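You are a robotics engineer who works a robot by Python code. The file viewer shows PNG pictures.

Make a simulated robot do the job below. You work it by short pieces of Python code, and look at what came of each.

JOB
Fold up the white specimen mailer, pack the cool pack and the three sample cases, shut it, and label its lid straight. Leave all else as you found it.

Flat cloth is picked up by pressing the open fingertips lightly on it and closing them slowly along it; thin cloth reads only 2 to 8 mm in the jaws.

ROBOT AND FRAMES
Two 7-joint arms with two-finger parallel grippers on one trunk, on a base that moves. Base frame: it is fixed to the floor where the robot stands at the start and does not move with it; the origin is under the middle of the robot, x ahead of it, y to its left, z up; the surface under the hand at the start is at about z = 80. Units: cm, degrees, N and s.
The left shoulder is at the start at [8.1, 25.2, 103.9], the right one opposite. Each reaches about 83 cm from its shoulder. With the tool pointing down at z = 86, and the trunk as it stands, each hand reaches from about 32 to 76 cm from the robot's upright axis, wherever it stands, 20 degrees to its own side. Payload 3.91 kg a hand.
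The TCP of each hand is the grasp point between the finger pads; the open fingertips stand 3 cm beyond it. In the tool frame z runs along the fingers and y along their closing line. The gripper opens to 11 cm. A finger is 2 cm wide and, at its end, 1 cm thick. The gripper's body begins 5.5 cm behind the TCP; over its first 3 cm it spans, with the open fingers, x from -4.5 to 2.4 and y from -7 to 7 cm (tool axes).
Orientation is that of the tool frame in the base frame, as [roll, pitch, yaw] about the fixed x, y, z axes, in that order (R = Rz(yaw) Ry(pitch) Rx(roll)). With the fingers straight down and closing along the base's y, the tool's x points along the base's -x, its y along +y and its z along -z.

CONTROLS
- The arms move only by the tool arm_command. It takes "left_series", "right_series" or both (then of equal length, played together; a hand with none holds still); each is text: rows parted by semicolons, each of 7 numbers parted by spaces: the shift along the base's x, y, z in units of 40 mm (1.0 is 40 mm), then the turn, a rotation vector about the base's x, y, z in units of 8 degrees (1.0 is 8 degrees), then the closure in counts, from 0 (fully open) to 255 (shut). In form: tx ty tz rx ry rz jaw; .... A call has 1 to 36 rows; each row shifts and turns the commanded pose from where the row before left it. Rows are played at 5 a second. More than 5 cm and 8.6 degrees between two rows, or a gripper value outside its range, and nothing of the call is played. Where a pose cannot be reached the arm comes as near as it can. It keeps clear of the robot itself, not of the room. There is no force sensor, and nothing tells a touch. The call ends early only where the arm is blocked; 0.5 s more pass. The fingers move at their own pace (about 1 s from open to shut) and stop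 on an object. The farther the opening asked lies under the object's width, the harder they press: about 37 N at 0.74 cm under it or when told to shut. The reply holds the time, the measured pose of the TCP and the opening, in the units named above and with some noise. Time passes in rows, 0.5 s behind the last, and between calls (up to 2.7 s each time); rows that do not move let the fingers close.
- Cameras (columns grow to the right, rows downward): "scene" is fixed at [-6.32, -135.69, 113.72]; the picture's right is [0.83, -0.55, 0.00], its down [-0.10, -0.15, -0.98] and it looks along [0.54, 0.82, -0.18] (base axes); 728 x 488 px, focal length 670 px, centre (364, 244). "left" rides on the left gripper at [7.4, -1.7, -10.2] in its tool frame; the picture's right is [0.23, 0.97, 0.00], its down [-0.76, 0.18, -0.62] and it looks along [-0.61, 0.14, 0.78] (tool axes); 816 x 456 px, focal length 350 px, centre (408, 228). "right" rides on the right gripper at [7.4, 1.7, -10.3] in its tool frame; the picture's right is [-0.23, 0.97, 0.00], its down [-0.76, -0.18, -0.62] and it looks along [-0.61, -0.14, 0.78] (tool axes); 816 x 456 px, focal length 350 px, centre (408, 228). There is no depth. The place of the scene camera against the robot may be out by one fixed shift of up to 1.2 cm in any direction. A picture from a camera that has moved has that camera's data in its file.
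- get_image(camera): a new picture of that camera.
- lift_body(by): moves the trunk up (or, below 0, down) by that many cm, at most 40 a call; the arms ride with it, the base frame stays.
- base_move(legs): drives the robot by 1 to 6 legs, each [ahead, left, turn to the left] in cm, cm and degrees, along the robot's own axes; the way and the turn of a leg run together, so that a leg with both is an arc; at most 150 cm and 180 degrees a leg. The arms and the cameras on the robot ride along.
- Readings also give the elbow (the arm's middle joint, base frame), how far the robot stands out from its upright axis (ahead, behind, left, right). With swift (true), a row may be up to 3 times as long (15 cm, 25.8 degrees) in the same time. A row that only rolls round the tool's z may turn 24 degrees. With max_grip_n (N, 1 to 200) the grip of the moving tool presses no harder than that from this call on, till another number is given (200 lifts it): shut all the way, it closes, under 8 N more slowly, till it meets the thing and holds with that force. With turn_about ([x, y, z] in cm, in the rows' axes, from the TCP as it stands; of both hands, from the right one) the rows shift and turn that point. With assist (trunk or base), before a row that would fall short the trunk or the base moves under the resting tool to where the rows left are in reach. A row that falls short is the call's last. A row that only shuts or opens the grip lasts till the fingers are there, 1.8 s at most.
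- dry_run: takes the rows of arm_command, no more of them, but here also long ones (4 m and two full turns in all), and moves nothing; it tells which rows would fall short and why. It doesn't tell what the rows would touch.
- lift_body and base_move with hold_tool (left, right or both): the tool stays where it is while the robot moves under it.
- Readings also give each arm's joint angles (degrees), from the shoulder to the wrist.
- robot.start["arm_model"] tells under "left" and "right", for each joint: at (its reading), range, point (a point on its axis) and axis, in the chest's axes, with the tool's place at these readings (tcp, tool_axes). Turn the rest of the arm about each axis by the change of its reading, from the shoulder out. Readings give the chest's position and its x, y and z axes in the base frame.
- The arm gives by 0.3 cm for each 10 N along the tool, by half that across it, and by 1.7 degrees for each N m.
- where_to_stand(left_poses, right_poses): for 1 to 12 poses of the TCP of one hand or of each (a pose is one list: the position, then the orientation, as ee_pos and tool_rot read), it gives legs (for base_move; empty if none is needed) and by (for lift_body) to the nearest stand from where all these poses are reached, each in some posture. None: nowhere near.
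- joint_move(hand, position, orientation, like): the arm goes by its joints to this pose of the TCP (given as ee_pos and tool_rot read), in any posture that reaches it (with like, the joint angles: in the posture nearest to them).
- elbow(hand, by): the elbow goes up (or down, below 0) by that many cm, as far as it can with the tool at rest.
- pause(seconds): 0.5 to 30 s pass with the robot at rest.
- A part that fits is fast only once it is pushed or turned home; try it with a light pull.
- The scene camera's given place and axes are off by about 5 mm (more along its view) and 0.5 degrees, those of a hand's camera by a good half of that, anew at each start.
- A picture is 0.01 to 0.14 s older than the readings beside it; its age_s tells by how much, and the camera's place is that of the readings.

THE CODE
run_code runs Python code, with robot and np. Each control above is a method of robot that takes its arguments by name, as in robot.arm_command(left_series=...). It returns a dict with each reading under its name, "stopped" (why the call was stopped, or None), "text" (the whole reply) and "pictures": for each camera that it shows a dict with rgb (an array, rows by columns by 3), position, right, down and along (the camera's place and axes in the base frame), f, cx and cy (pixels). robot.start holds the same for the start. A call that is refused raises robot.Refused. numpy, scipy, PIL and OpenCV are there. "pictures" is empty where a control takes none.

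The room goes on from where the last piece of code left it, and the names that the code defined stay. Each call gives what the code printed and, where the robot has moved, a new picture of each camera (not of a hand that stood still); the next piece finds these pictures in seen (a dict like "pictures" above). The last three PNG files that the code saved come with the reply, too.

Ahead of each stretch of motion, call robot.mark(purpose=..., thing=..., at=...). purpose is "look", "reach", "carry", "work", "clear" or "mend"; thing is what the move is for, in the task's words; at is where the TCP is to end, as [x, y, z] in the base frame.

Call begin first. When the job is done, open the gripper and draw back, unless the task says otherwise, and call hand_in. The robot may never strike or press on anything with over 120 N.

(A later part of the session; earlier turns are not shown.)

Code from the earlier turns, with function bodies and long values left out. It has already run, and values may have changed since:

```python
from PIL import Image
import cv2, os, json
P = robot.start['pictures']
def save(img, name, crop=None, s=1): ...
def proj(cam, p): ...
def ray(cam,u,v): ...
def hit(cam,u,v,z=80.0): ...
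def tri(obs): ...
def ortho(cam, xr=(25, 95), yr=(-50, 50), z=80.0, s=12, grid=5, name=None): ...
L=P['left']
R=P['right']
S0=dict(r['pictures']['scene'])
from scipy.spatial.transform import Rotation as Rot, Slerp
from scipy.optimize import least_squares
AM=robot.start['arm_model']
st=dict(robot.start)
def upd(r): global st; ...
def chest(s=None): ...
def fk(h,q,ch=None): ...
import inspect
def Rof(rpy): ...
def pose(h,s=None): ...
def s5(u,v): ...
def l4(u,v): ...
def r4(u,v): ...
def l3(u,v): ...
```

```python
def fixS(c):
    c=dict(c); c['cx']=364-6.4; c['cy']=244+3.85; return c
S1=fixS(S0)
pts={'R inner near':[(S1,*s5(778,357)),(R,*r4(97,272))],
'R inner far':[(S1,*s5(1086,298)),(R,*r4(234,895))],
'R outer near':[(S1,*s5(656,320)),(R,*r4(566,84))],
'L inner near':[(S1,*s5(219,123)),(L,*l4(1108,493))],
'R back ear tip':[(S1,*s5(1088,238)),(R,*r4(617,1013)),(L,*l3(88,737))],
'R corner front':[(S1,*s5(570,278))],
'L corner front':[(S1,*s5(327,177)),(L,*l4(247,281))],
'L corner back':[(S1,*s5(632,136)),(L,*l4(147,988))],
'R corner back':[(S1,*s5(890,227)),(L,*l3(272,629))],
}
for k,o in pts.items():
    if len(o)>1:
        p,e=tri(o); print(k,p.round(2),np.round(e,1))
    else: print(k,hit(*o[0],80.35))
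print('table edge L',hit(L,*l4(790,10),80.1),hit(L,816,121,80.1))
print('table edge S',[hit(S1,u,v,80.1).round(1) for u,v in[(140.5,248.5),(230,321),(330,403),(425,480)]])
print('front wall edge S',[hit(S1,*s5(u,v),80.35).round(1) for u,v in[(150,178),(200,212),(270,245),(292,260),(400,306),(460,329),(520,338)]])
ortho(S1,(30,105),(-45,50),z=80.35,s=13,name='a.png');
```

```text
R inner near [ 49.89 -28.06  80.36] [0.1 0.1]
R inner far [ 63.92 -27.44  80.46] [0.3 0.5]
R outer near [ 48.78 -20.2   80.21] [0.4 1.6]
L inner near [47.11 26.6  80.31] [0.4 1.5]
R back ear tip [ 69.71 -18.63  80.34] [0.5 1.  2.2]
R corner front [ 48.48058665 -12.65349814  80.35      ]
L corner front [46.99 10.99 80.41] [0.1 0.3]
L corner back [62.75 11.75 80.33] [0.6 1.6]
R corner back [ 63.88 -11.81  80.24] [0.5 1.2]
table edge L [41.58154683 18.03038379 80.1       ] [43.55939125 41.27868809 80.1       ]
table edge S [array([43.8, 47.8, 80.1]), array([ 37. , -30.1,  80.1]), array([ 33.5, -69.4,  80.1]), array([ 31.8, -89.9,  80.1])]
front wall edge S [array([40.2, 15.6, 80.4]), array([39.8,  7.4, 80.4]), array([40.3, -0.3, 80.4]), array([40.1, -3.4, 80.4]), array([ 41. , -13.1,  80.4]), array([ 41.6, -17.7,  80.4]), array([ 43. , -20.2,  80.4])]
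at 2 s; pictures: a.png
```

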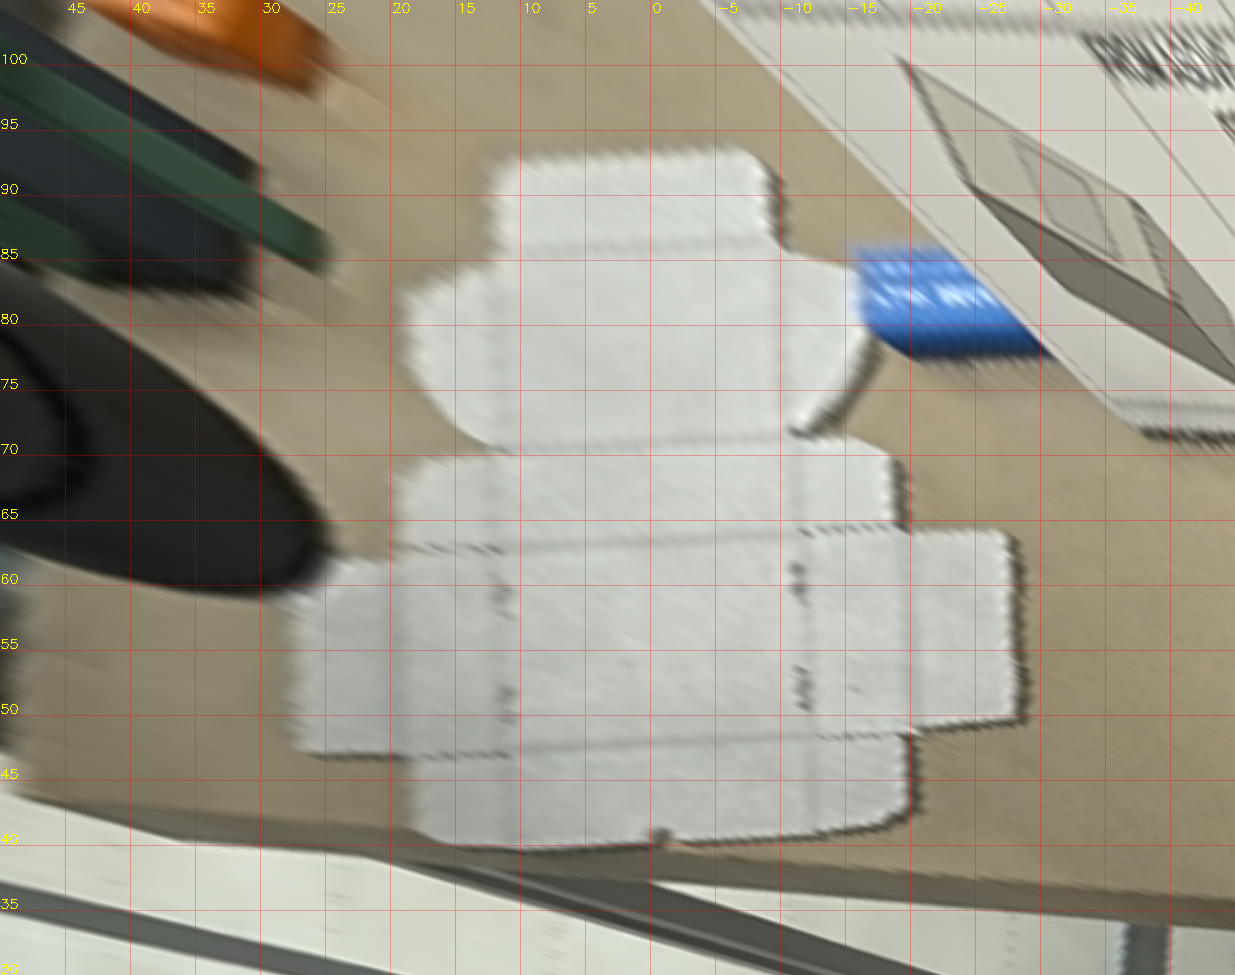

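```python
def unit(v): v=np.asarray(v,float); return v/np.linalg.norm(v)
def Rz(a): return Rot.from_euler('z',a,degrees=True).as_matrix()
def Ry(a): return Rot.from_euler('y',a,degrees=True).as_matrix()
def Rx(a): return Rot.from_euler('x',a,degrees=True).as_matrix()
RD=np.diag([-1.,1,-1])
def ori(yaw=0,fwd=0,left=0,th=0):
    # spin about the fingers by yaw (seen from above), then lean so that the fingers point forward / to the left, all in a frame turned by th
    v=np.array([np.radians(left),-np.radians(fwd),0])
    return Rz(th)@Rot.from_rotvec(v).as_matrix()@Rz(yaw)@RD
def ik(h,p,Rt,ch=None,q0=None,n=6):
    lo,hi=np.array(AM[h]['range']).T; best=None; rng=np.random.default_rng(0)
    q0=np.array(q0 if q0 is not None else st[h+'_joint angles'],float)
    def f(q):
        a,b,_=fk(h,q,ch)
        return np.r_[a-p,np.degrees(Rot.from_matrix(b@Rt.T).as_rotvec())*0.5,0.002*(q-q0)]
    for i in range(n):
        qs=np.clip(q0+(rng.normal(0,40,7) if i else 0),lo+1,hi-1)
        s=least_squares(f,qs,bounds=(lo,hi),max_nfev=40)
        if best is None or s.cost<best.cost: best=s
        if np.linalg.norm(best.fun[:6])<0.1: break
    return best.x,float(np.linalg.norm(best.fun[:6]))
tests=[('left',[39,8,81.5],ori(0,30,0)),('right',[60,-4,83.2],ori(0,0,15)),('left',[70,12,88],ori(0,-20,-30)),('left',[56,12,95],ori(0,0,0)),('left',[56,6,88],ori(0,0,20)),('right',[56,-6,88],ori(0,0,-20)),('left',[66,5,105],ori(0,0,-45)),('right',[56,-30,83],ori(0,0,40)),('right',[56,-12,98],ori(0,0,0))]
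for dz in(0,12,20):
    cp,cR=chest(); ch=(cp+[0,0,dz],cR); print(dz)
    for h,p,Rt in tests:
        q,e=ik(h,np.array(p,float),Rt,ch,n=3); print('  ',h,p,q.round(0),round(e,2),fk(h,q,ch)[2][3].round(0))
```

```text
0
   left [39, 8, 81.5] [ 100.   26.  -83.  139. -137.  111.  -80.] 0.0 [37. 37. 92.]
   right [60, -4, 83.2] [106.  16. -66.  75.  77. -91.  55.] 0.0 [ 40. -31.  95.]
   left [70, 12, 88] [ 121.    2.  -67.   11.  -80.  103. -166.] 3.29 [ 41.  23. 104.]
   left [56, 12, 95] [ 118.   23.  -65.   87.  -97.  113. -118.] 0.0 [ 40.  36. 102.]
   left [56, 6, 88] [ 120.    7.  -82.   75. -103.  115. -115.] 0.0 [ 41.  27. 103.]
   right [56, -6, 88] [ 120.    7.  -82.   75.   77. -115.   65.] 0.0 [ 41. -27. 103.]
   left [66, 5, 105] [ 120.   12.  -46.   53.  -84.   93. -138.] 0.0 [ 41.  30. 104.]
   right [56, -30, 83] [ 87.  54. -46.  85. 105. -85.  23.] 0.0 [ 27. -51.  93.]
   right [56, -12, 98] [ 122.   22.  -64.   85.   86. -115.   61.] 0.0 [ 40. -35. 104.]
12
   left [39, 8, 81.5] [  89.   29.  -95.  129. -157.   98.  -82.] 0.0 [33. 39. 98.]
   right [60, -4, 83.2] [ 97.  14. -70.  69.  71. -80.  49.] 0.0 [ 38. -31. 102.]
   left [70, 12, 88] [ 110.    1.  -57.   11.  -93.   94. -172.] 4.22 [ 41.  23. 110.]
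   left [56, 12, 95] [ 108.   25.  -71.   90. -105.  102. -120.] 0.0 [ 39.  37. 108.]
   left [56, 6, 88] [ 109.    7.  -86.   72. -113.  106. -116.] 0.0 [ 40.  26. 108.]
   right [56, -6, 88] [ 107.    7.  -83.   72.   64. -108.   63.] 0.0 [ 40. -26. 107.]
   left [66, 5, 105] [ 107.   15.  -48.   61.  -87.   85. -142.] 0.0 [ 40.  32. 109.]
   right [56, -30, 83] [ 78.  49. -48.  76. 101. -77.  12.] 0.0 [ 26. -49. 101.]
   right [56, -12, 98] [ 110.   25.  -68.   90.   77. -105.   61.] 0.0 [ 39. -37. 110.]
20
   left [39, 8, 81.5] [  87.   27. -105.  119. -164.   87.  -77.] 0.0 [ 33.  38. 105.]
   right [60, -4, 83.2] [ 92.  11. -72.  58.  69. -72.  43.] 0.0 [ 37. -29. 107.]
   left [70, 12, 88] [ 103.    3.  -61.   15.  -90.   86. -172.] 5.84 [ 40.  24. 114.]
   left [56, 12, 95] [ 102.   25.  -75.   87. -110.   94. -122.] 0.0 [ 37.  37. 113.]
   left [56, 6, 88] [ 103.    4.  -89.   65. -118.   98. -118.] 0.0 [ 39.  25. 112.]
   right [56, -6, 88] [ 101.    4.  -86.   65.   59. -100.   61.] 0.0 [ 39. -25. 111.]
   left [66, 5, 105] [ 100.   16.  -50.   60.  -89.   79. -148.] 0.0 [ 39.  32. 113.]
   right [56, -30, 83] [ 74.  43. -49.  65.  99. -73.   2.] 0.0 [ 26. -46. 105.]
   right [56, -12, 98] [103.  25. -72.  88.  71. -98.  59.] 0.0 [ 38. -37. 114.]
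at 2 s; pictures: none, as the robot has not moved
```

```python
HIST=[]
def keep(tag,pics):
    HIST.append((tag,{k:dict(v) for k,v in pics.items()},dict(st)))
keep('start',P)
robot.mark(purpose='look',thing='white specimen mailer',at=[48.2,12.5,106.2])
r=upd(robot.lift_body(by=12)); print(r['text'])
```

```text
time: 4.1
left_ee_pos: [48.06, 12.52, 106.07]
left_tool_rot: [-179.9, -0.1, 180.0]
left_finger_gap: 11.01
left_joint angles: [107.8, 28.2, -65.0, 101.8, -91.6, 112.4, -108.0]
left_elbow: [36.53, 38.43, 113.33]
right_ee_pos: [50.48, -30.16, 107.64]
right_tool_rot: [179.9, 0.1, -179.9]
right_finger_gap: 11.01
right_joint angles: [105.8, 49.3, -58.5, 99.1, 87.8, -115.2, 47.5]
right_elbow: [29.6, -48.87, 113.64]
trunk travel left (down, up): [-42.0, 9.4]
robot x, y, heading: [0.26, -0.37, -0.2]
stands out: [55.7, 28.2, 45.8, 56.7]
chest position: [3.98, -0.06, 116.59]
chest axes: [[0.9082, 0.0, -0.4186], [0.0, 1.0, 0.0], [0.4186, 0.0, 0.9082]]
at 4 s; pictures: scene, right, left
```

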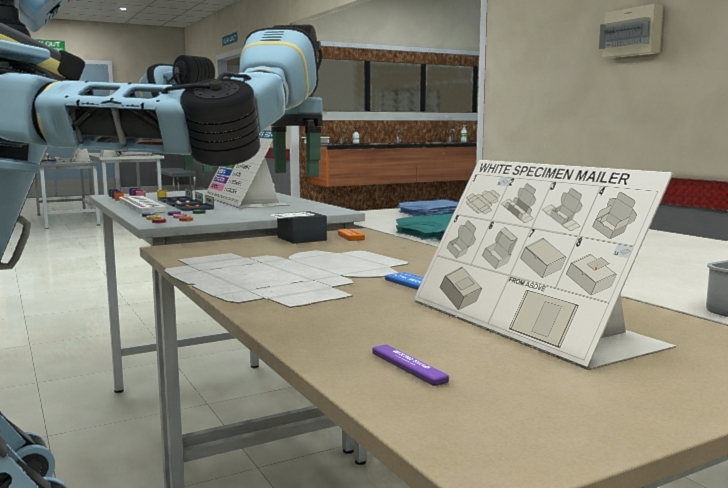

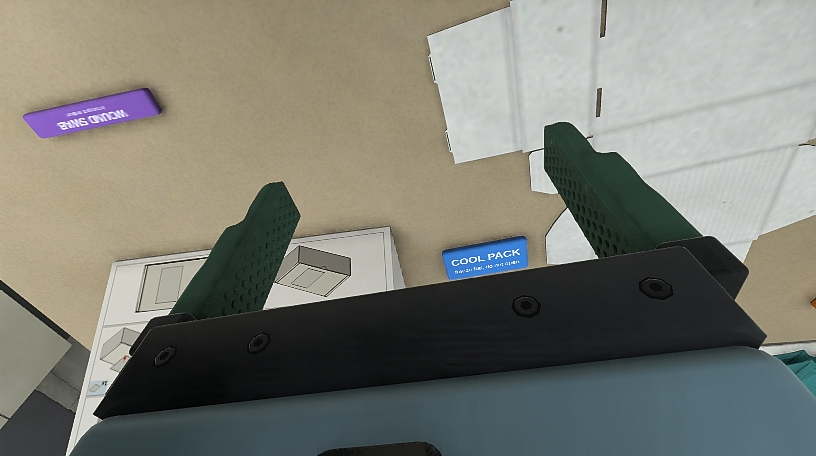

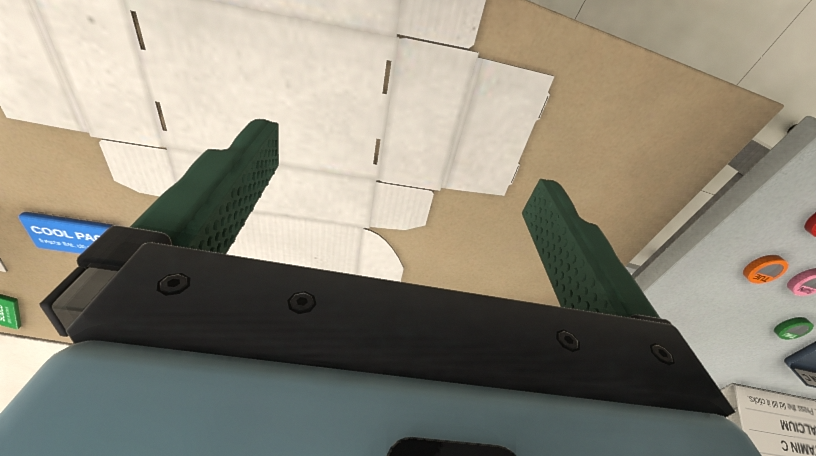

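```python
keep('up',seen)
L2,R2=seen['left'],seen['right']
for h in('left','right'):
    p,Rt=pose(h); c=seen[h]; print(h,(Rt.T@(c['position']-p)).round(3),(Rt.T@c['along']).round(4),(Rt.T@c['right']).round(4))
print(hit(L2,15,312,81.5))
ortho(L2,(35,110),(-50,50),z=80.35,s=13,name='a.png')
ortho(R2,(35,110),(-80,20),z=80.35,s=13,name='b.png')
save(seen['scene'],'c.png',(260,195,380,255),10)
```

```text
left [  7.378  -1.898 -10.194] [-0.6072  0.1401  0.7821] [ 2.249e-01  9.744e-01 -1.000e-04]
right [  7.399   1.691 -10.28 ] [-0.6066 -0.1428  0.782 ] [-2.289e-01  9.735e-01  3.000e-04]
[ 97.95470303 -39.57048557  81.5       ]
at 4 s; pictures: a.png, b.png, c.png
```

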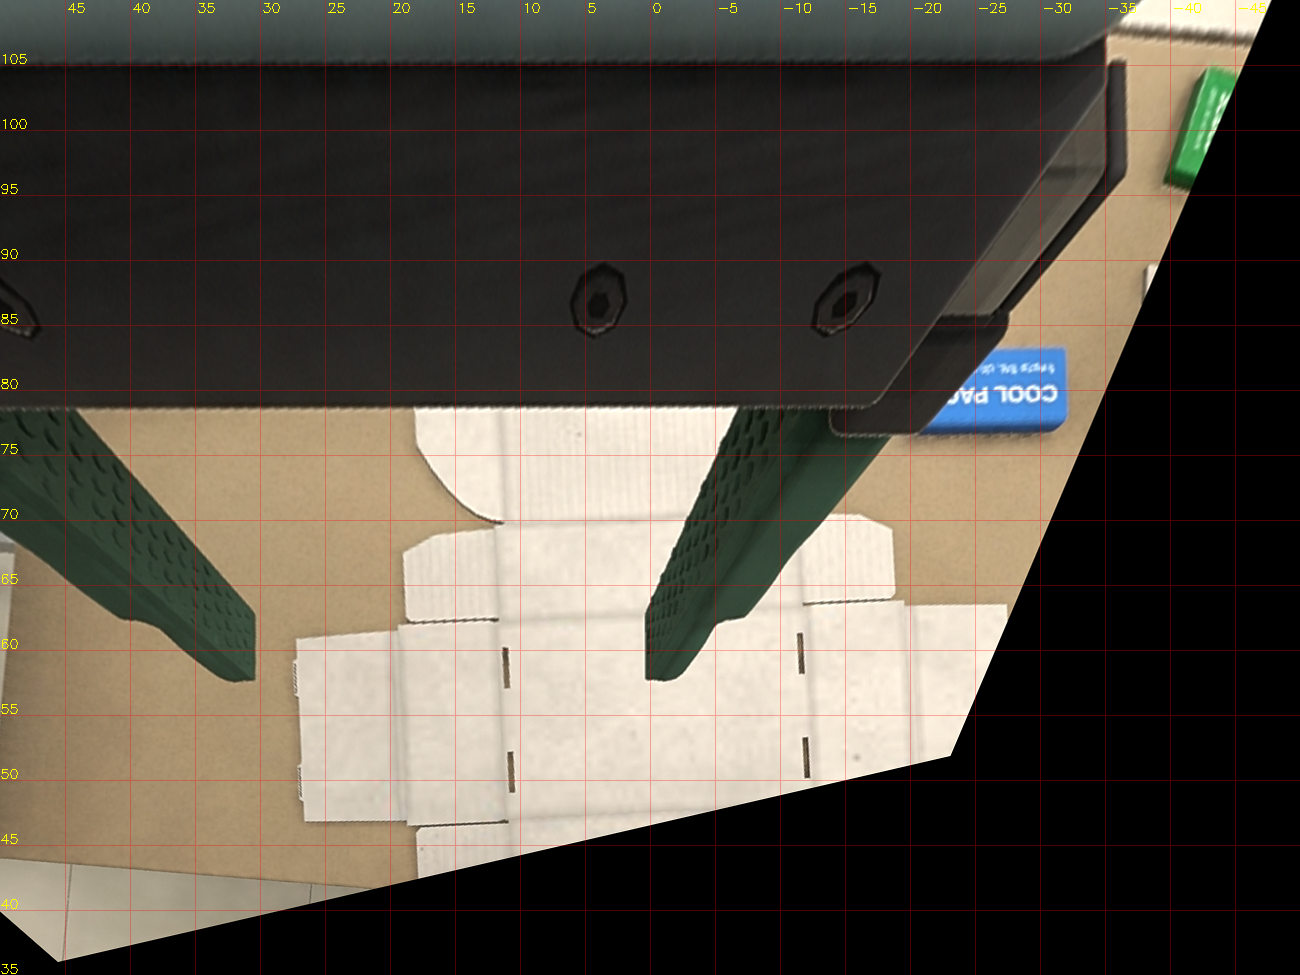

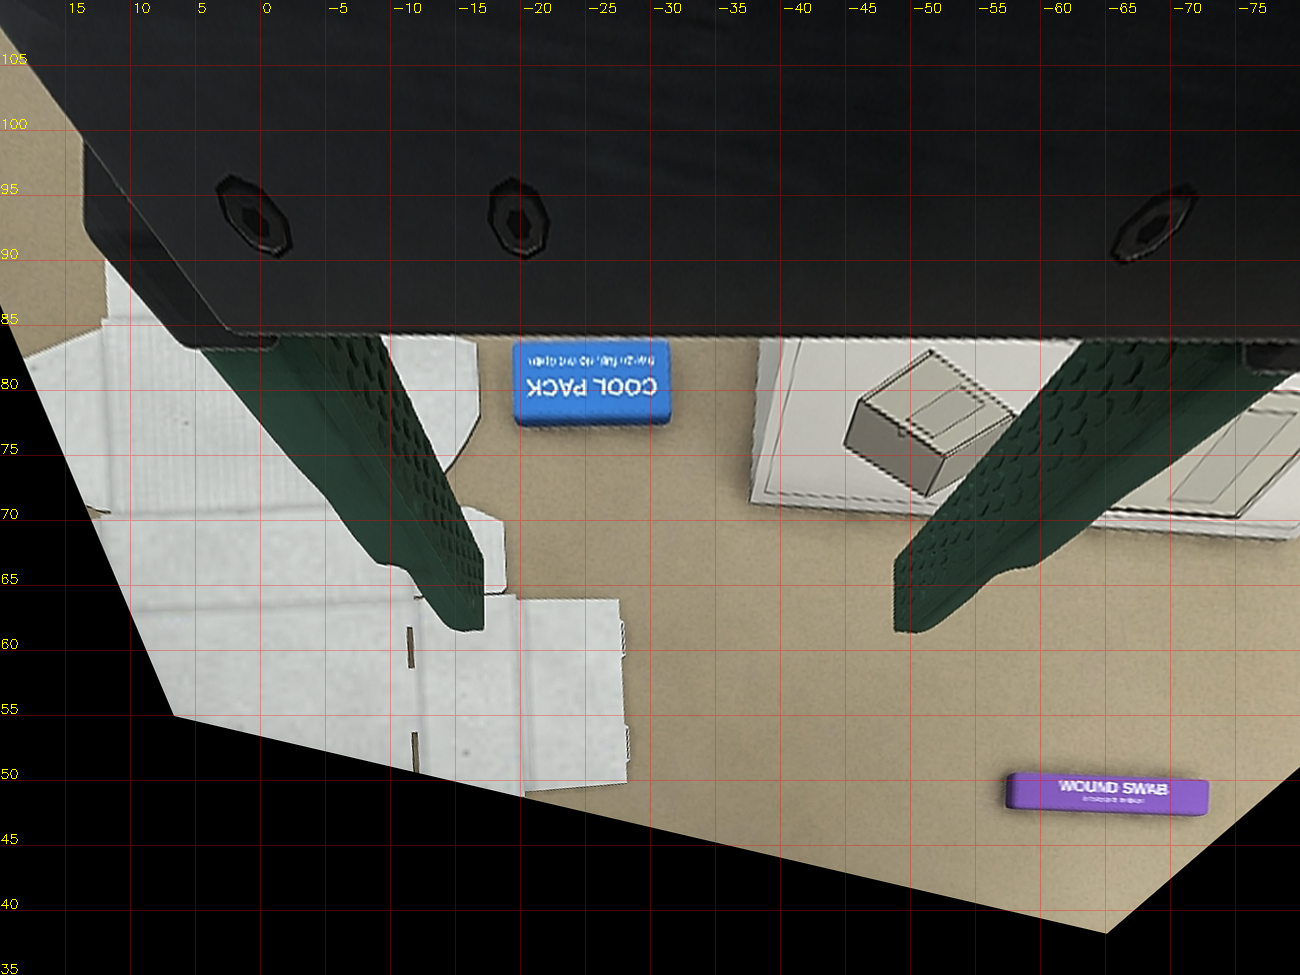

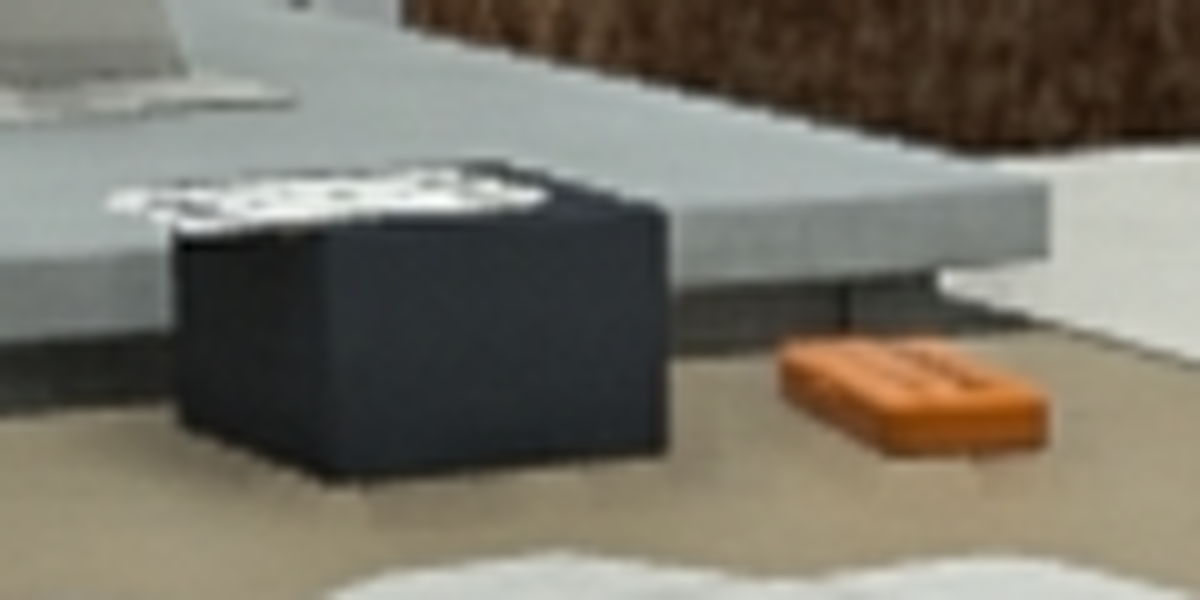

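```python
def mosaic(items,name,w=60,s=8,cols=4):
    tiles=[]
    for c,u,v in items:
        im=np.asarray(c['rgb']).astype(np.uint8)
        im=cv2.copyMakeBorder(im,w,w,w,w,cv2.BORDER_CONSTANT)
        u0,v0=int(u)-w//2,int(v)-w//2
        t=cv2.resize(im[v0+w:v0+2*w,u0+w:u0+2*w],None,fx=s,fy=s,interpolation=cv2.INTER_CUBIC)
        for k in range(w):
            if (u0+k)%10==0:
                x=int((k+.5)*s); cv2.line(t,(x,0),(x,8),(255,0,0),1); cv2.putText(t,str(u0+k),(x-12,22),0,0.4,(255,0,0),1)
                for j in range(w):
                    if (v0+j)%10==0: cv2.circle(t,(x,int((j+.5)*s)),1,(255,0,0),-1)
            if (v0+k)%10==0:
                y=int((k+.5)*s); cv2.line(t,(0,y),(8,y),(255,0,0),1); cv2.putText(t,str(v0+k),(10,y+4),0,0.4,(255,0,0),1)
        tiles.append(t)
    while len(tiles)%cols: tiles.append(np.zeros_like(tiles[0]))
    Image.fromarray(np.vstack([np.hstack(tiles[i:i+cols]) for i in range(0,len(tiles),cols)])).save(name)
mosaic([(L,270,145),(L,540,198),(R,285,198),(R,555,146)],'a.png',w=70,s=8,cols=2)
def blob(c,u,v,hw=14,hh=34):
    g=np.asarray(c['rgb']).astype(float).mean(2)
    u0,v0=max(0,int(u-hw)),max(0,int(v-hh)); sub=g[v0:int(v+hh),u0:int(u+hw)]
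    m=(sub<np.median(sub)*0.72).astype(np.uint8)
    n,lab,stt,cen=cv2.connectedComponentsWithStats(m)
    i=1+np.argmin(np.linalg.norm(cen[1:]+[u0,v0]-[u,v],axis=1)); return cen[i]+[u0,v0],stt[i]
SL={'Rn':[(L,26,63),(R,681,44),(L2,138,30)],'Rf':[(L,77,171),(R,662,152),(L2,160,116),(R2,599,102)],'Ln':[(L,378,124),(L2,387,77)],'Lf':[(L,366,213),(L2,377,152)]}
OBS={}
for k,o in SL.items():
    OBS[k]=[]
    for c,u,v in o:
        b,s_=blob(c,u,v,20); OBS[k].append((c,*b)); print(k,b.round(2),s_,hit(c,*b,80.3).round(2))
```

```text
Rn [25.1  62.03] [  4   7  32  54 361] [ 51.85 -11.96  80.3 ]
Rn [681.12  43.41] [ 12   8  17  53 386] [ 52.14 -11.84  80.3 ]
Rn [137.48  29.65] [ 12  10  16  40 194] [ 51.7  -12.03  80.3 ]
Rf [ 76.44 170.96] [  9  17  22  36 191] [ 59.87 -11.53  80.3 ]
Rf [661.24 151.52] [ 13  16  13  36 217] [ 60.24 -11.45  80.3 ]
Rf [160.51 115.71] [ 15  19  12  30 127] [ 59.75 -11.62  80.3 ]
Rf [598.29 101.97] [ 17  20   6  29 132] [ 60.19 -11.52  80.3 ]
Ln [377.64 123.2 ] [ 14  13  12  42 281] [50.73 10.75 80.3 ]
Ln [386.39  76.54] [ 15  17   9  34 160] [50.59 10.71 80.3 ]
Lf [365.86 212.78] [ 16  20   9  29 161] [58.76 11.14 80.3 ]
Lf [376.27 151.34] [ 16  21   7  26 106] [58.66 11.09 80.3 ]
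at 4 s; pictures: a.png
```

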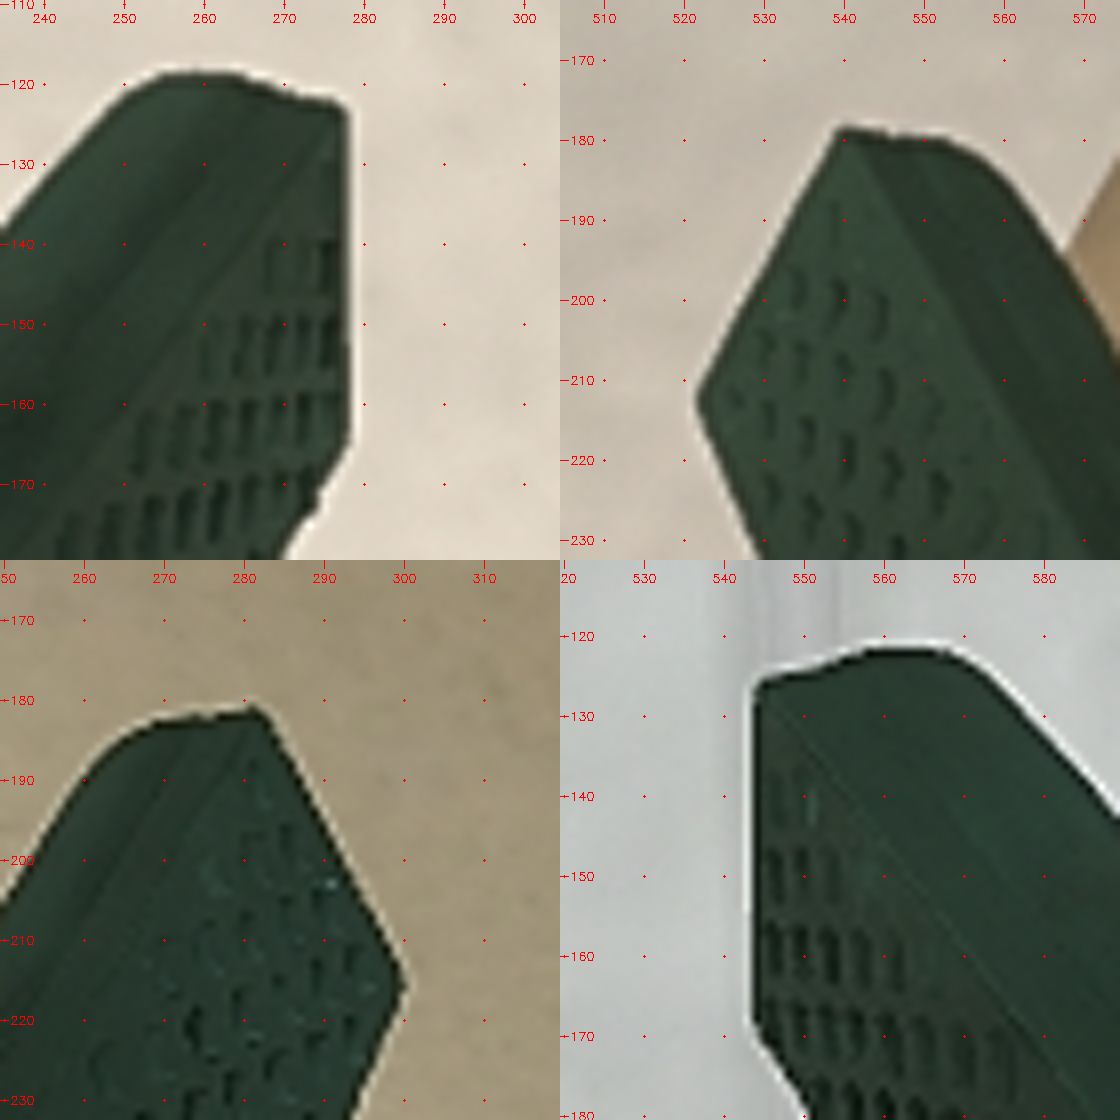

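```python
def camaxes(c): return np.stack([c['right'],c['down'],c['along']],1)
NOM={}
for h,sg in(('left',-1),('right',1)):
    al=unit([-0.607,-sg*0.1412,0.782]); ri=unit([-sg*0.2266,0.974,0]); ri=unit(ri-al*(ri@al)); NOM[h]=(np.array([7.4,sg*1.7,-10.25]),np.stack([ri,np.cross(al,ri),al],1))
COR={'left':np.zeros(6),'right':np.zeros(6)}
def fixH(c,h,cor=None,dp=0):
    cor=COR[h] if cor is None else cor
    A=camaxes(c); U,_,Vt=np.linalg.svd(A); A=U@Vt
    B=A@Rot.from_rotvec(np.radians(cor[3:])).as_matrix()
    d=dict(c); d['position']=c['position']+A@cor[:3]+dp; d['right'],d['down'],d['along']=B.T; d['hand']=h
    return d
TIP={'left':[((1,-1),(278.2,122.3)),((-1,-1),(278.3,165.5)),((1,1),(539.3,178)),((-1,1),(521.3,212.3))],
 'right':[((1,-1),(282.3,180.7)),((-1,-1),(300.2,215.7)),((1,1),(543.8,125.3)),((-1,1),(543.8,169.5))]}
cams=[(L,'left'),(R,'right'),(L2,'left'),(R2,'right')]
keys=list(OBS)
def res(x):
    cor={'left':x[:6],'right':x[6:12]}; w,tz,z0=x[12:15]; out=[]
    for h in cor:
        p,A=NOM[h]; c=fixH(dict(position=p,right=A[:,0],down=A[:,1],along=A[:,2],f=349.8,cx=407.5,cy=227.5),h,cor[h])
        for (sx,sy),uv in TIP[h]: out+=list((proj(c,[sx*w,sy*5.505,tz])-uv)/0.6)
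        out+=list(cor[h][:3]/0.2)+list(cor[h][3:]/0.2)
    out+=[(w-1)/0.05,(tz-3)/0.05,(z0-80.25)/0.3]
    dps=x[15:27].reshape(4,3); out+=list(dps.ravel()/0.08)
    for i,k in enumerate(keys):
        X=np.r_[x[27+2*i:29+2*i],z0]
        for c,u,v in OBS[k]:
            j=[n for n,(cc,_) in enumerate(cams) if cc is c][0]; h=cams[j][1]
            cc=fixH(c,h,cor[h],dps[j]); cc['cx']=407.5; cc['cy']=227.5
            out+=list((proj(cc,X)-[u,v])/0.5)
    return np.array(out)
x0=np.r_[np.zeros(12),1,3,80.3,np.zeros(12),52,-12,60,-11.5,50.7,10.7,58.7,11.1]
s=least_squares(res,x0); x=s.x
print(s.cost); print(x[:6].round(2),x[6:12].round(2),x[12:15].round(2)); print(x[15:27].round(2)); print(x[27:].reshape(4,2).round(2))
COR={'left':x[:6].copy(),'right':x[6:12].copy()}
_fixH=fixH
def fx(c,h):
    if h=='scene': return fixS(c)
    d=_fixH(c,h); d['cx']=407.5; d['cy']=227.5; return d
sl=x[27:].reshape(4,2); O=sl.mean(0); vv=(sl[2]+sl[3]-sl[0]-sl[1])/2; TH=np.degrees(np.arctan2(-vv[0],vv[1])); print(O,TH,np.linalg.norm(vv))
```

```text
5.409021810987957
[-0.14  0.03  0.13 -0.19 -0.06  0.05] [-0.12 -0.04  0.14  0.09 -0.03 -0.15] [ 0.97  2.99 80.25]
[-0.03 -0.01  0.02 -0.03 -0.02 -0.02  0.07  0.02 -0.   -0.01  0.01  0.  ]
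[[ 52.03 -12.08]
 [ 60.09 -11.68]
 [ 50.95  10.67]
 [ 59.03  11.05]]
[55.52583064 -0.50973926] 2.7126062373862636 22.765216897947163
at 4 s; pictures: none, as the robot has not moved
```

```python
BX={'O':np.array([O[0],O[1],80.0]),'th':TH}
def B(u,v,z=0): return BX['O']+Rz(BX['th'])@np.array([u,v,z],float)
def Binv(p): return Rz(BX['th']).T@(np.asarray(p,float)-BX['O'])
def bortho(cam,ur,vr,z=0.25,s=25,name=None,grid=1,lab=2):
    c=dict(cam); Q=Rz(BX['th']).T
    c['position']=Binv(cam['position'])
    for k in('right','down','along'): c[k]=Q@cam[k]
    im=ortho(c,ur,vr,z,s,grid=0)
    for u in np.arange(np.ceil(ur[0]),ur[1]):
        for v in np.arange(np.ceil(vr[0]),vr[1]):
            cv2.circle(im,(int(round((vr[1]-v)*s)),int(round((ur[1]-u)*s))),2 if (u%5==0 and v%5==0) else 1 if s>20 else 0,(255,0,0),-1)
    for u in np.arange(np.ceil(ur[0]),ur[1]):
        if u%lab==0: cv2.putText(im,'%g'%u,(0,int((ur[1]-u)*s)+4),0,0.45,(255,255,0),1)
    for v in np.arange(np.ceil(vr[0]),vr[1]):
        if v%lab==0: cv2.putText(im,'%g'%v,(int((vr[1]-v)*s)-6,12),0,0.45,(255,255,0),1)
    if name: Image.fromarray(im).save(name)
    return im
bortho(fx(L,'left'),(-17,12),(5,30),s=40,name='a.png')
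bortho(fx(L2,'left'),(-12,24),(-30,30),s=24,name='b.png')
bortho(fx(R2,'right'),(-8,36),(-32,20),s=24,name='c.png');
```

```text
at 4 s; pictures: a.png, b.png, c.png
```

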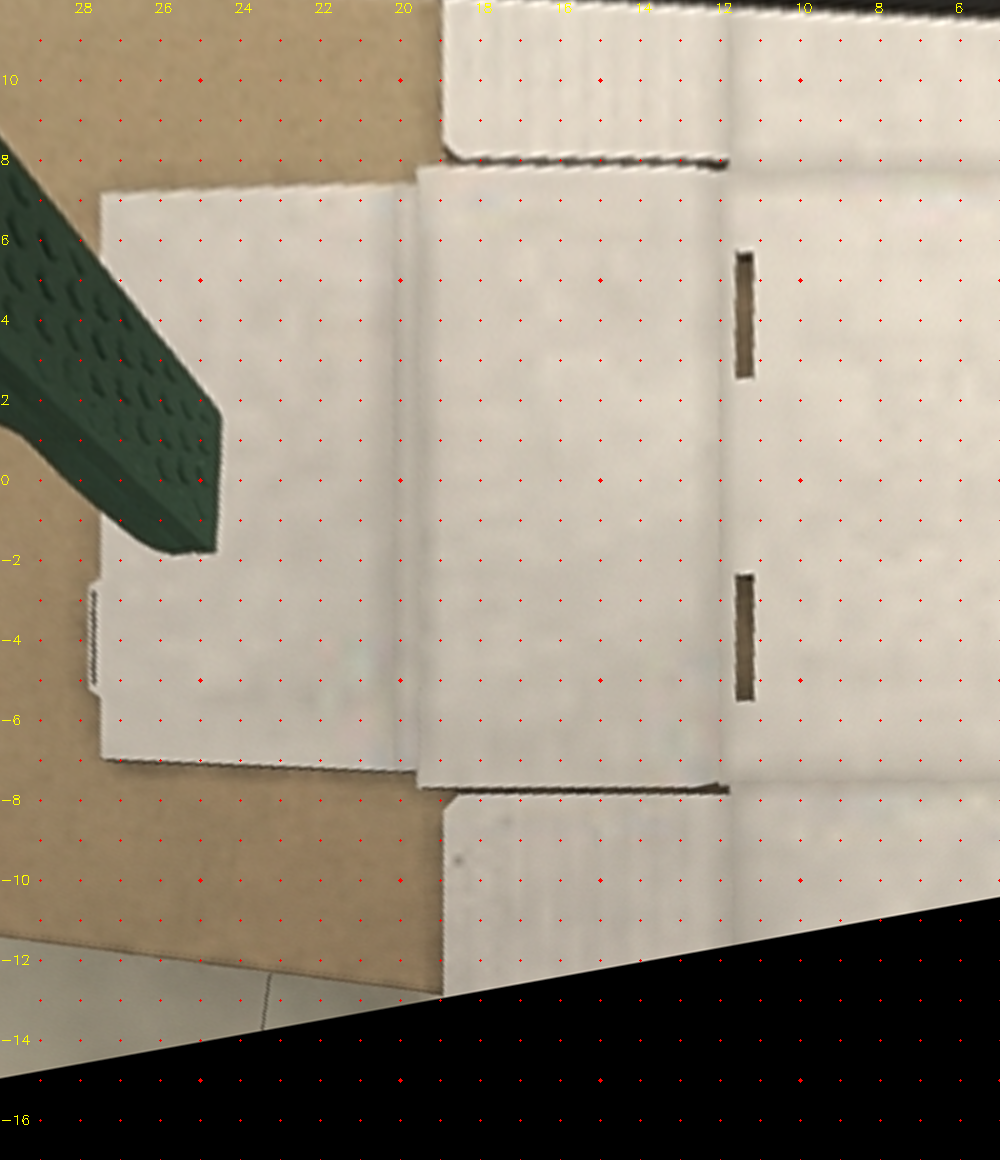

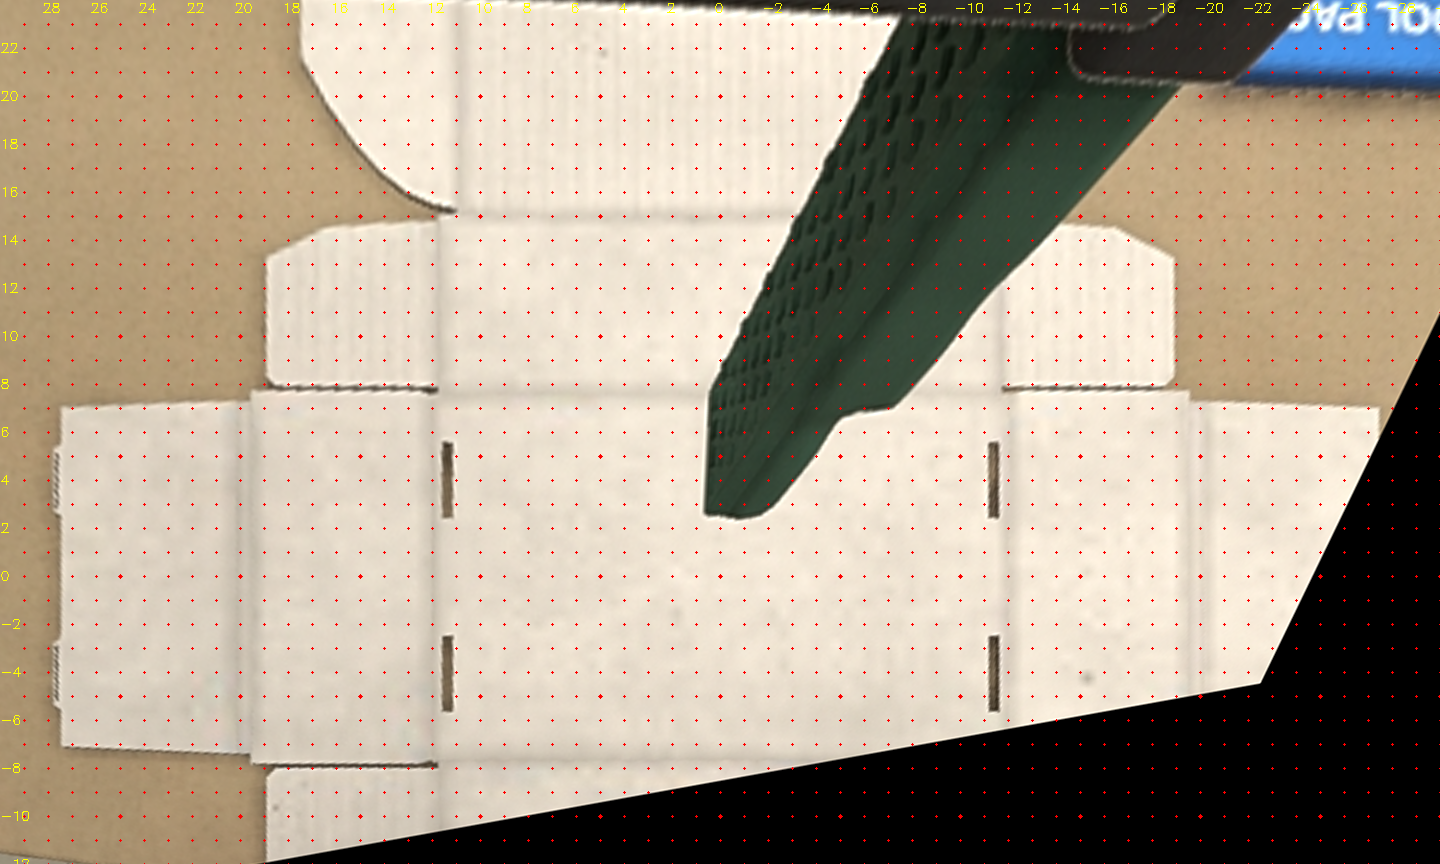

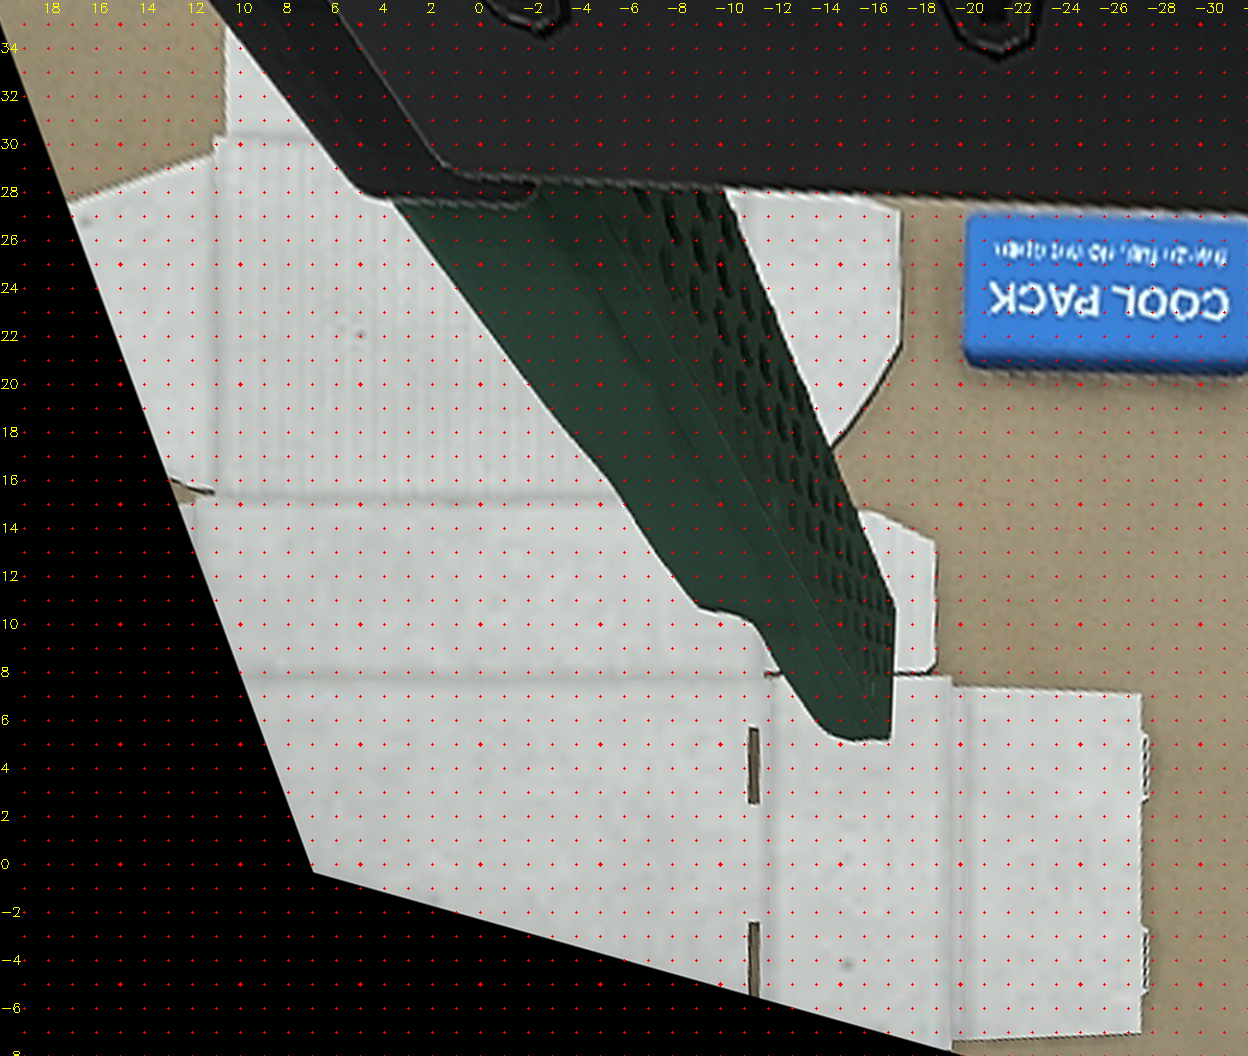

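```python
from scipy.interpolate import PchipInterpolator
CMD={}
def camtcp(h,c):
    p,Rt=pose(h); return c['position']-Rt@NOM[h][0]
for h in('left','right'):
    p,Rt=pose(h); CMD[h]=[(p+camtcp(h,seen[h])+fk(h,st[h+'_joint angles'])[0])/3,RD.copy(),0.0]; print(CMD[h][0],p)
def J(gap): return float(np.clip(255*(1-gap/11.0),0,255))
def ang(A,Bm): return np.degrees(np.linalg.norm(Rot.from_matrix(Bm@A.T).as_rotvec()))
def path(start,wps,v=3.0,w=7.0,n=None,ease=True):
    """smooth path through waypoints (p,R,jaw); returns one pose per row"""
    W=[start]+[[np.asarray(a,float),b,c] for a,b,c in wps]
    d=[max(np.linalg.norm(W[i+1][0]-W[i][0])/v,ang(W[i][1],W[i+1][1])/w,abs(W[i+1][2]-W[i][2])/70,1e-3) for i in range(len(W)-1)]
    T=np.r_[0,np.cumsum(d)]
    if n is None: n=max(1,int(np.ceil(T[-1]+(1.0 if ease and T[-1]>2 else 0))))
    s=np.arange(1,n+1)/n
    if ease and n>=4:
        vel=np.minimum(1,np.minimum(np.arange(n)+1,n-np.arange(n))/2.0); s=np.cumsum(vel)/vel.sum()
    t=np.clip(s*T[-1],0,T[-1])
    Pp=PchipInterpolator(T,np.array([a[0] for a in W]))(t) if len(W)>2 else np.array([W[0][0]+(W[1][0]-W[0][0])*k/T[-1] for k in t])
    Rr=Slerp(T,Rot.from_matrix([a[1] for a in W]))(t).as_matrix()
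    Jj=np.interp(t,T,[a[2] for a in W])
    return [[Pp[i],Rr[i],float(Jj[i])] for i in range(n)]
def rows(start,ps):
    out=[];a=start
    for b in ps:
        d=(b[0]-a[0])/4; rv=np.degrees(Rot.from_matrix(b[1]@a[1].T).as_rotvec())/8
        out.append(' '.join('%.4f'%x for x in np.r_[d,rv])+' %d'%round(b[2])); a=b
    return '; '.join(out)
def pad(Lp,Rp):
    D={h:list(p) for h,p in(('left',Lp),('right',Rp)) if p}
    n=max(len(p) for p in D.values())
    for h in D: D[h]+= [D[h][-1]]*(n-len(D[h]))
    return D,n
def dry(Lp=None,Rp=None):
    D,n=pad(Lp,Rp); idx=sorted(set(np.linspace(0,n-1,min(n,36)).round().astype(int)))
    return robot.dry_run(**{h+'_series':rows(CMD[h],[D[h][i] for i in idx]) for h in D})['text']
def status():
    for h in('left','right'):
        p,Rt=pose(h); print(h,'box',Binv(p).round(2),'err',(p-CMD[h][0]).round(2),'rot',np.degrees(Rot.from_matrix(Rt@CMD[h][1].T).as_rotvec()).round(1),'gap',st[h+'_finger_gap'],'q',st[h+'_joint angles'],'elb',st[h+'_elbow'])
    print('t',st['time'],'chest',st['chest position'])
LAST={}
def play(Lp=None,Rp=None,check=True,quiet=False,**kw):
    D,n=pad(Lp,Rp)
    for h in D:
        a=CMD[h]
        for b in D[h]:
            assert np.linalg.norm(b[0]-a[0])<4.95 and ang(a[1],b[1])<8.5,('step',h,np.linalg.norm(b[0]-a[0]),ang(a[1],b[1])); a=b
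    if check:
        t=dry(Lp,Rp)
        if t!='every row is in reach': print('DRY:',t); raise SystemExit
    k=int(np.ceil(n/36)); cuts=np.linspace(0,n,k+1).round().astype(int)
    for i in range(k):
        r=upd(robot.arm_command(**{h+'_series':rows(CMD[h],D[h][cuts[i]:cuts[i+1]]) for h in D},**kw))
        for h in D: CMD[h]=list(D[h][cuts[i+1]-1])
        LAST['r']=r
        if r['stopped']: print('STOPPED',r['stopped']); print(r['text']); status(); raise SystemExit
    if not quiet: status()
    return r
def at(pt,Rt,tip):  # TCP for a point of the tool (tool axes) at pt
    return np.asarray(pt,float)-Rt@np.asarray(tip,float)
def bo(yaw=0,fwd=0,left=0): return ori(yaw,fwd,left,BX['th'])
RL=bo(0,35,0); TL=[-1,0,3]
RH=bo(0,0,10)
Lp=path(CMD['left'],[(at(B(-15.5,10.3,8),RL,TL),RL,255),(at(B(-16.2,10.3,2),RL,TL),RL,255)])
Rp=path(CMD['right'],[(B(2.5,-7,11),RH,255),(at(B(3.5,-4,1.5),RH,[0,0,3]),RH,255)])
print(len(Lp),len(Rp),dry(Lp,Rp))
def frontarc(phi,r,v=10.3): return B(-7.6-r*np.cos(np.radians(phi)),v,r*np.sin(np.radians(phi)))
L2p=path(Lp[-1],[(at(B(-14.55,10.3,-1),RL,TL),RL,255)]+[(at(frontarc(f,r),RL,TL),RL,255) for f,r in[(10,6.9),(50,5.9),(90,5.8),(125,5.8)]])
print(dry(Lp+L2p,Rp))
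```

```text
[ 48.03788899  12.39549436 106.01018068] [ 48.06  12.52 106.07]
[ 50.4421782  -30.19198563 107.64563343] [ 50.48 -30.16 107.64]
10 14 every row is in reach
every row is in reach
at 4 s; pictures: scene
```

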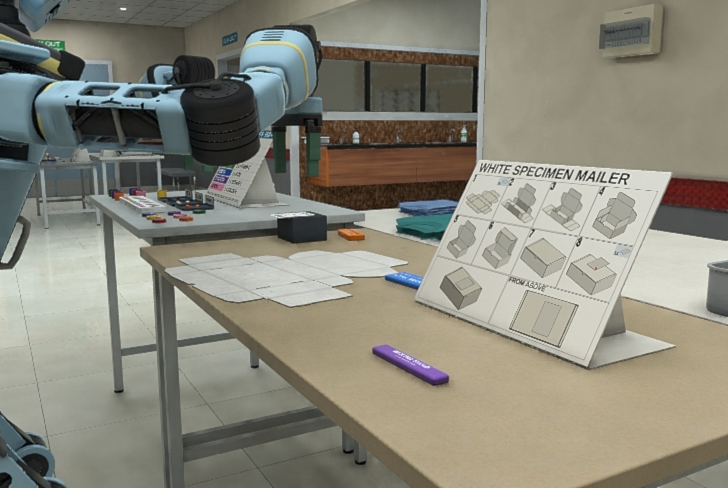

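```python
robot.mark(purpose='reach',thing='white specimen mailer: front wall and base',at=Lp[-1][0].round(1).tolist())
Lp=path(CMD['left'],[(at(B(-15.5,10.3,8),RL,TL),RL,255),(at(B(-16.2,10.3,2),RL,TL),RL,255)],n=14)
r=play(Lp,Rp); print(r['text'])
```

```text
left box [-18.79  10.26   4.07] err [-0.05 -0.04  0.19] rot [-0.2  0.1 -0. ] gap 0.0 q [99.9, 24.5, -113.5, 134.0, -151.3, 96.2, -60.7] elb [35.84, 36.35, 106.48]
right box [ 3.35 -4.72  4.5 ] err [-0.14 -0.21  0.05] rot [-0.2 -0.1  0.2] gap 0.0 q [97.0, 13.1, -81.8, 63.8, 79.6, -78.8, 46.3] elb [37.44, -29.75, 106.23]
t 7.3 chest [3.91, -0.01, 116.81]
time: 7.3
left_ee_pos: [36.27, 8.85, 84.07]
left_tool_rot: [-179.8, 34.9, -177.2]
left_finger_gap: 0.0
left_joint angles: [99.9, 24.5, -113.5, 134.0, -151.3, 96.2, -60.7]
left_elbow: [35.84, 36.35, 106.48]
right_ee_pos: [59.1, -5.07, 84.5]
right_tool_rot: [170.2, 0.1, -177.1]
right_finger_gap: 0.0
right_joint angles: [97.0, 13.1, -81.8, 63.8, 79.6, -78.8, 46.3]
right_elbow: [37.44, -29.75, 106.23]
left joints allow a turn about the tool's z of: [150.0, -250.0]
right joints allow a turn about the tool's z of: [130.0, -210.0]
trunk travel left (down, up): [-42.0, 9.4]
robot x, y, heading: [0.26, -0.37, -0.2]
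stands out: [64.5, 28.2, 43.8, 37.1]
chest position: [3.91, -0.01, 116.81]
chest axes: [[0.9093, 0.0, -0.4162], [0.0, 1.0, 0.0], [0.4162, 0.0, 0.9093]]
at 7 s; pictures: scene, right, left
```

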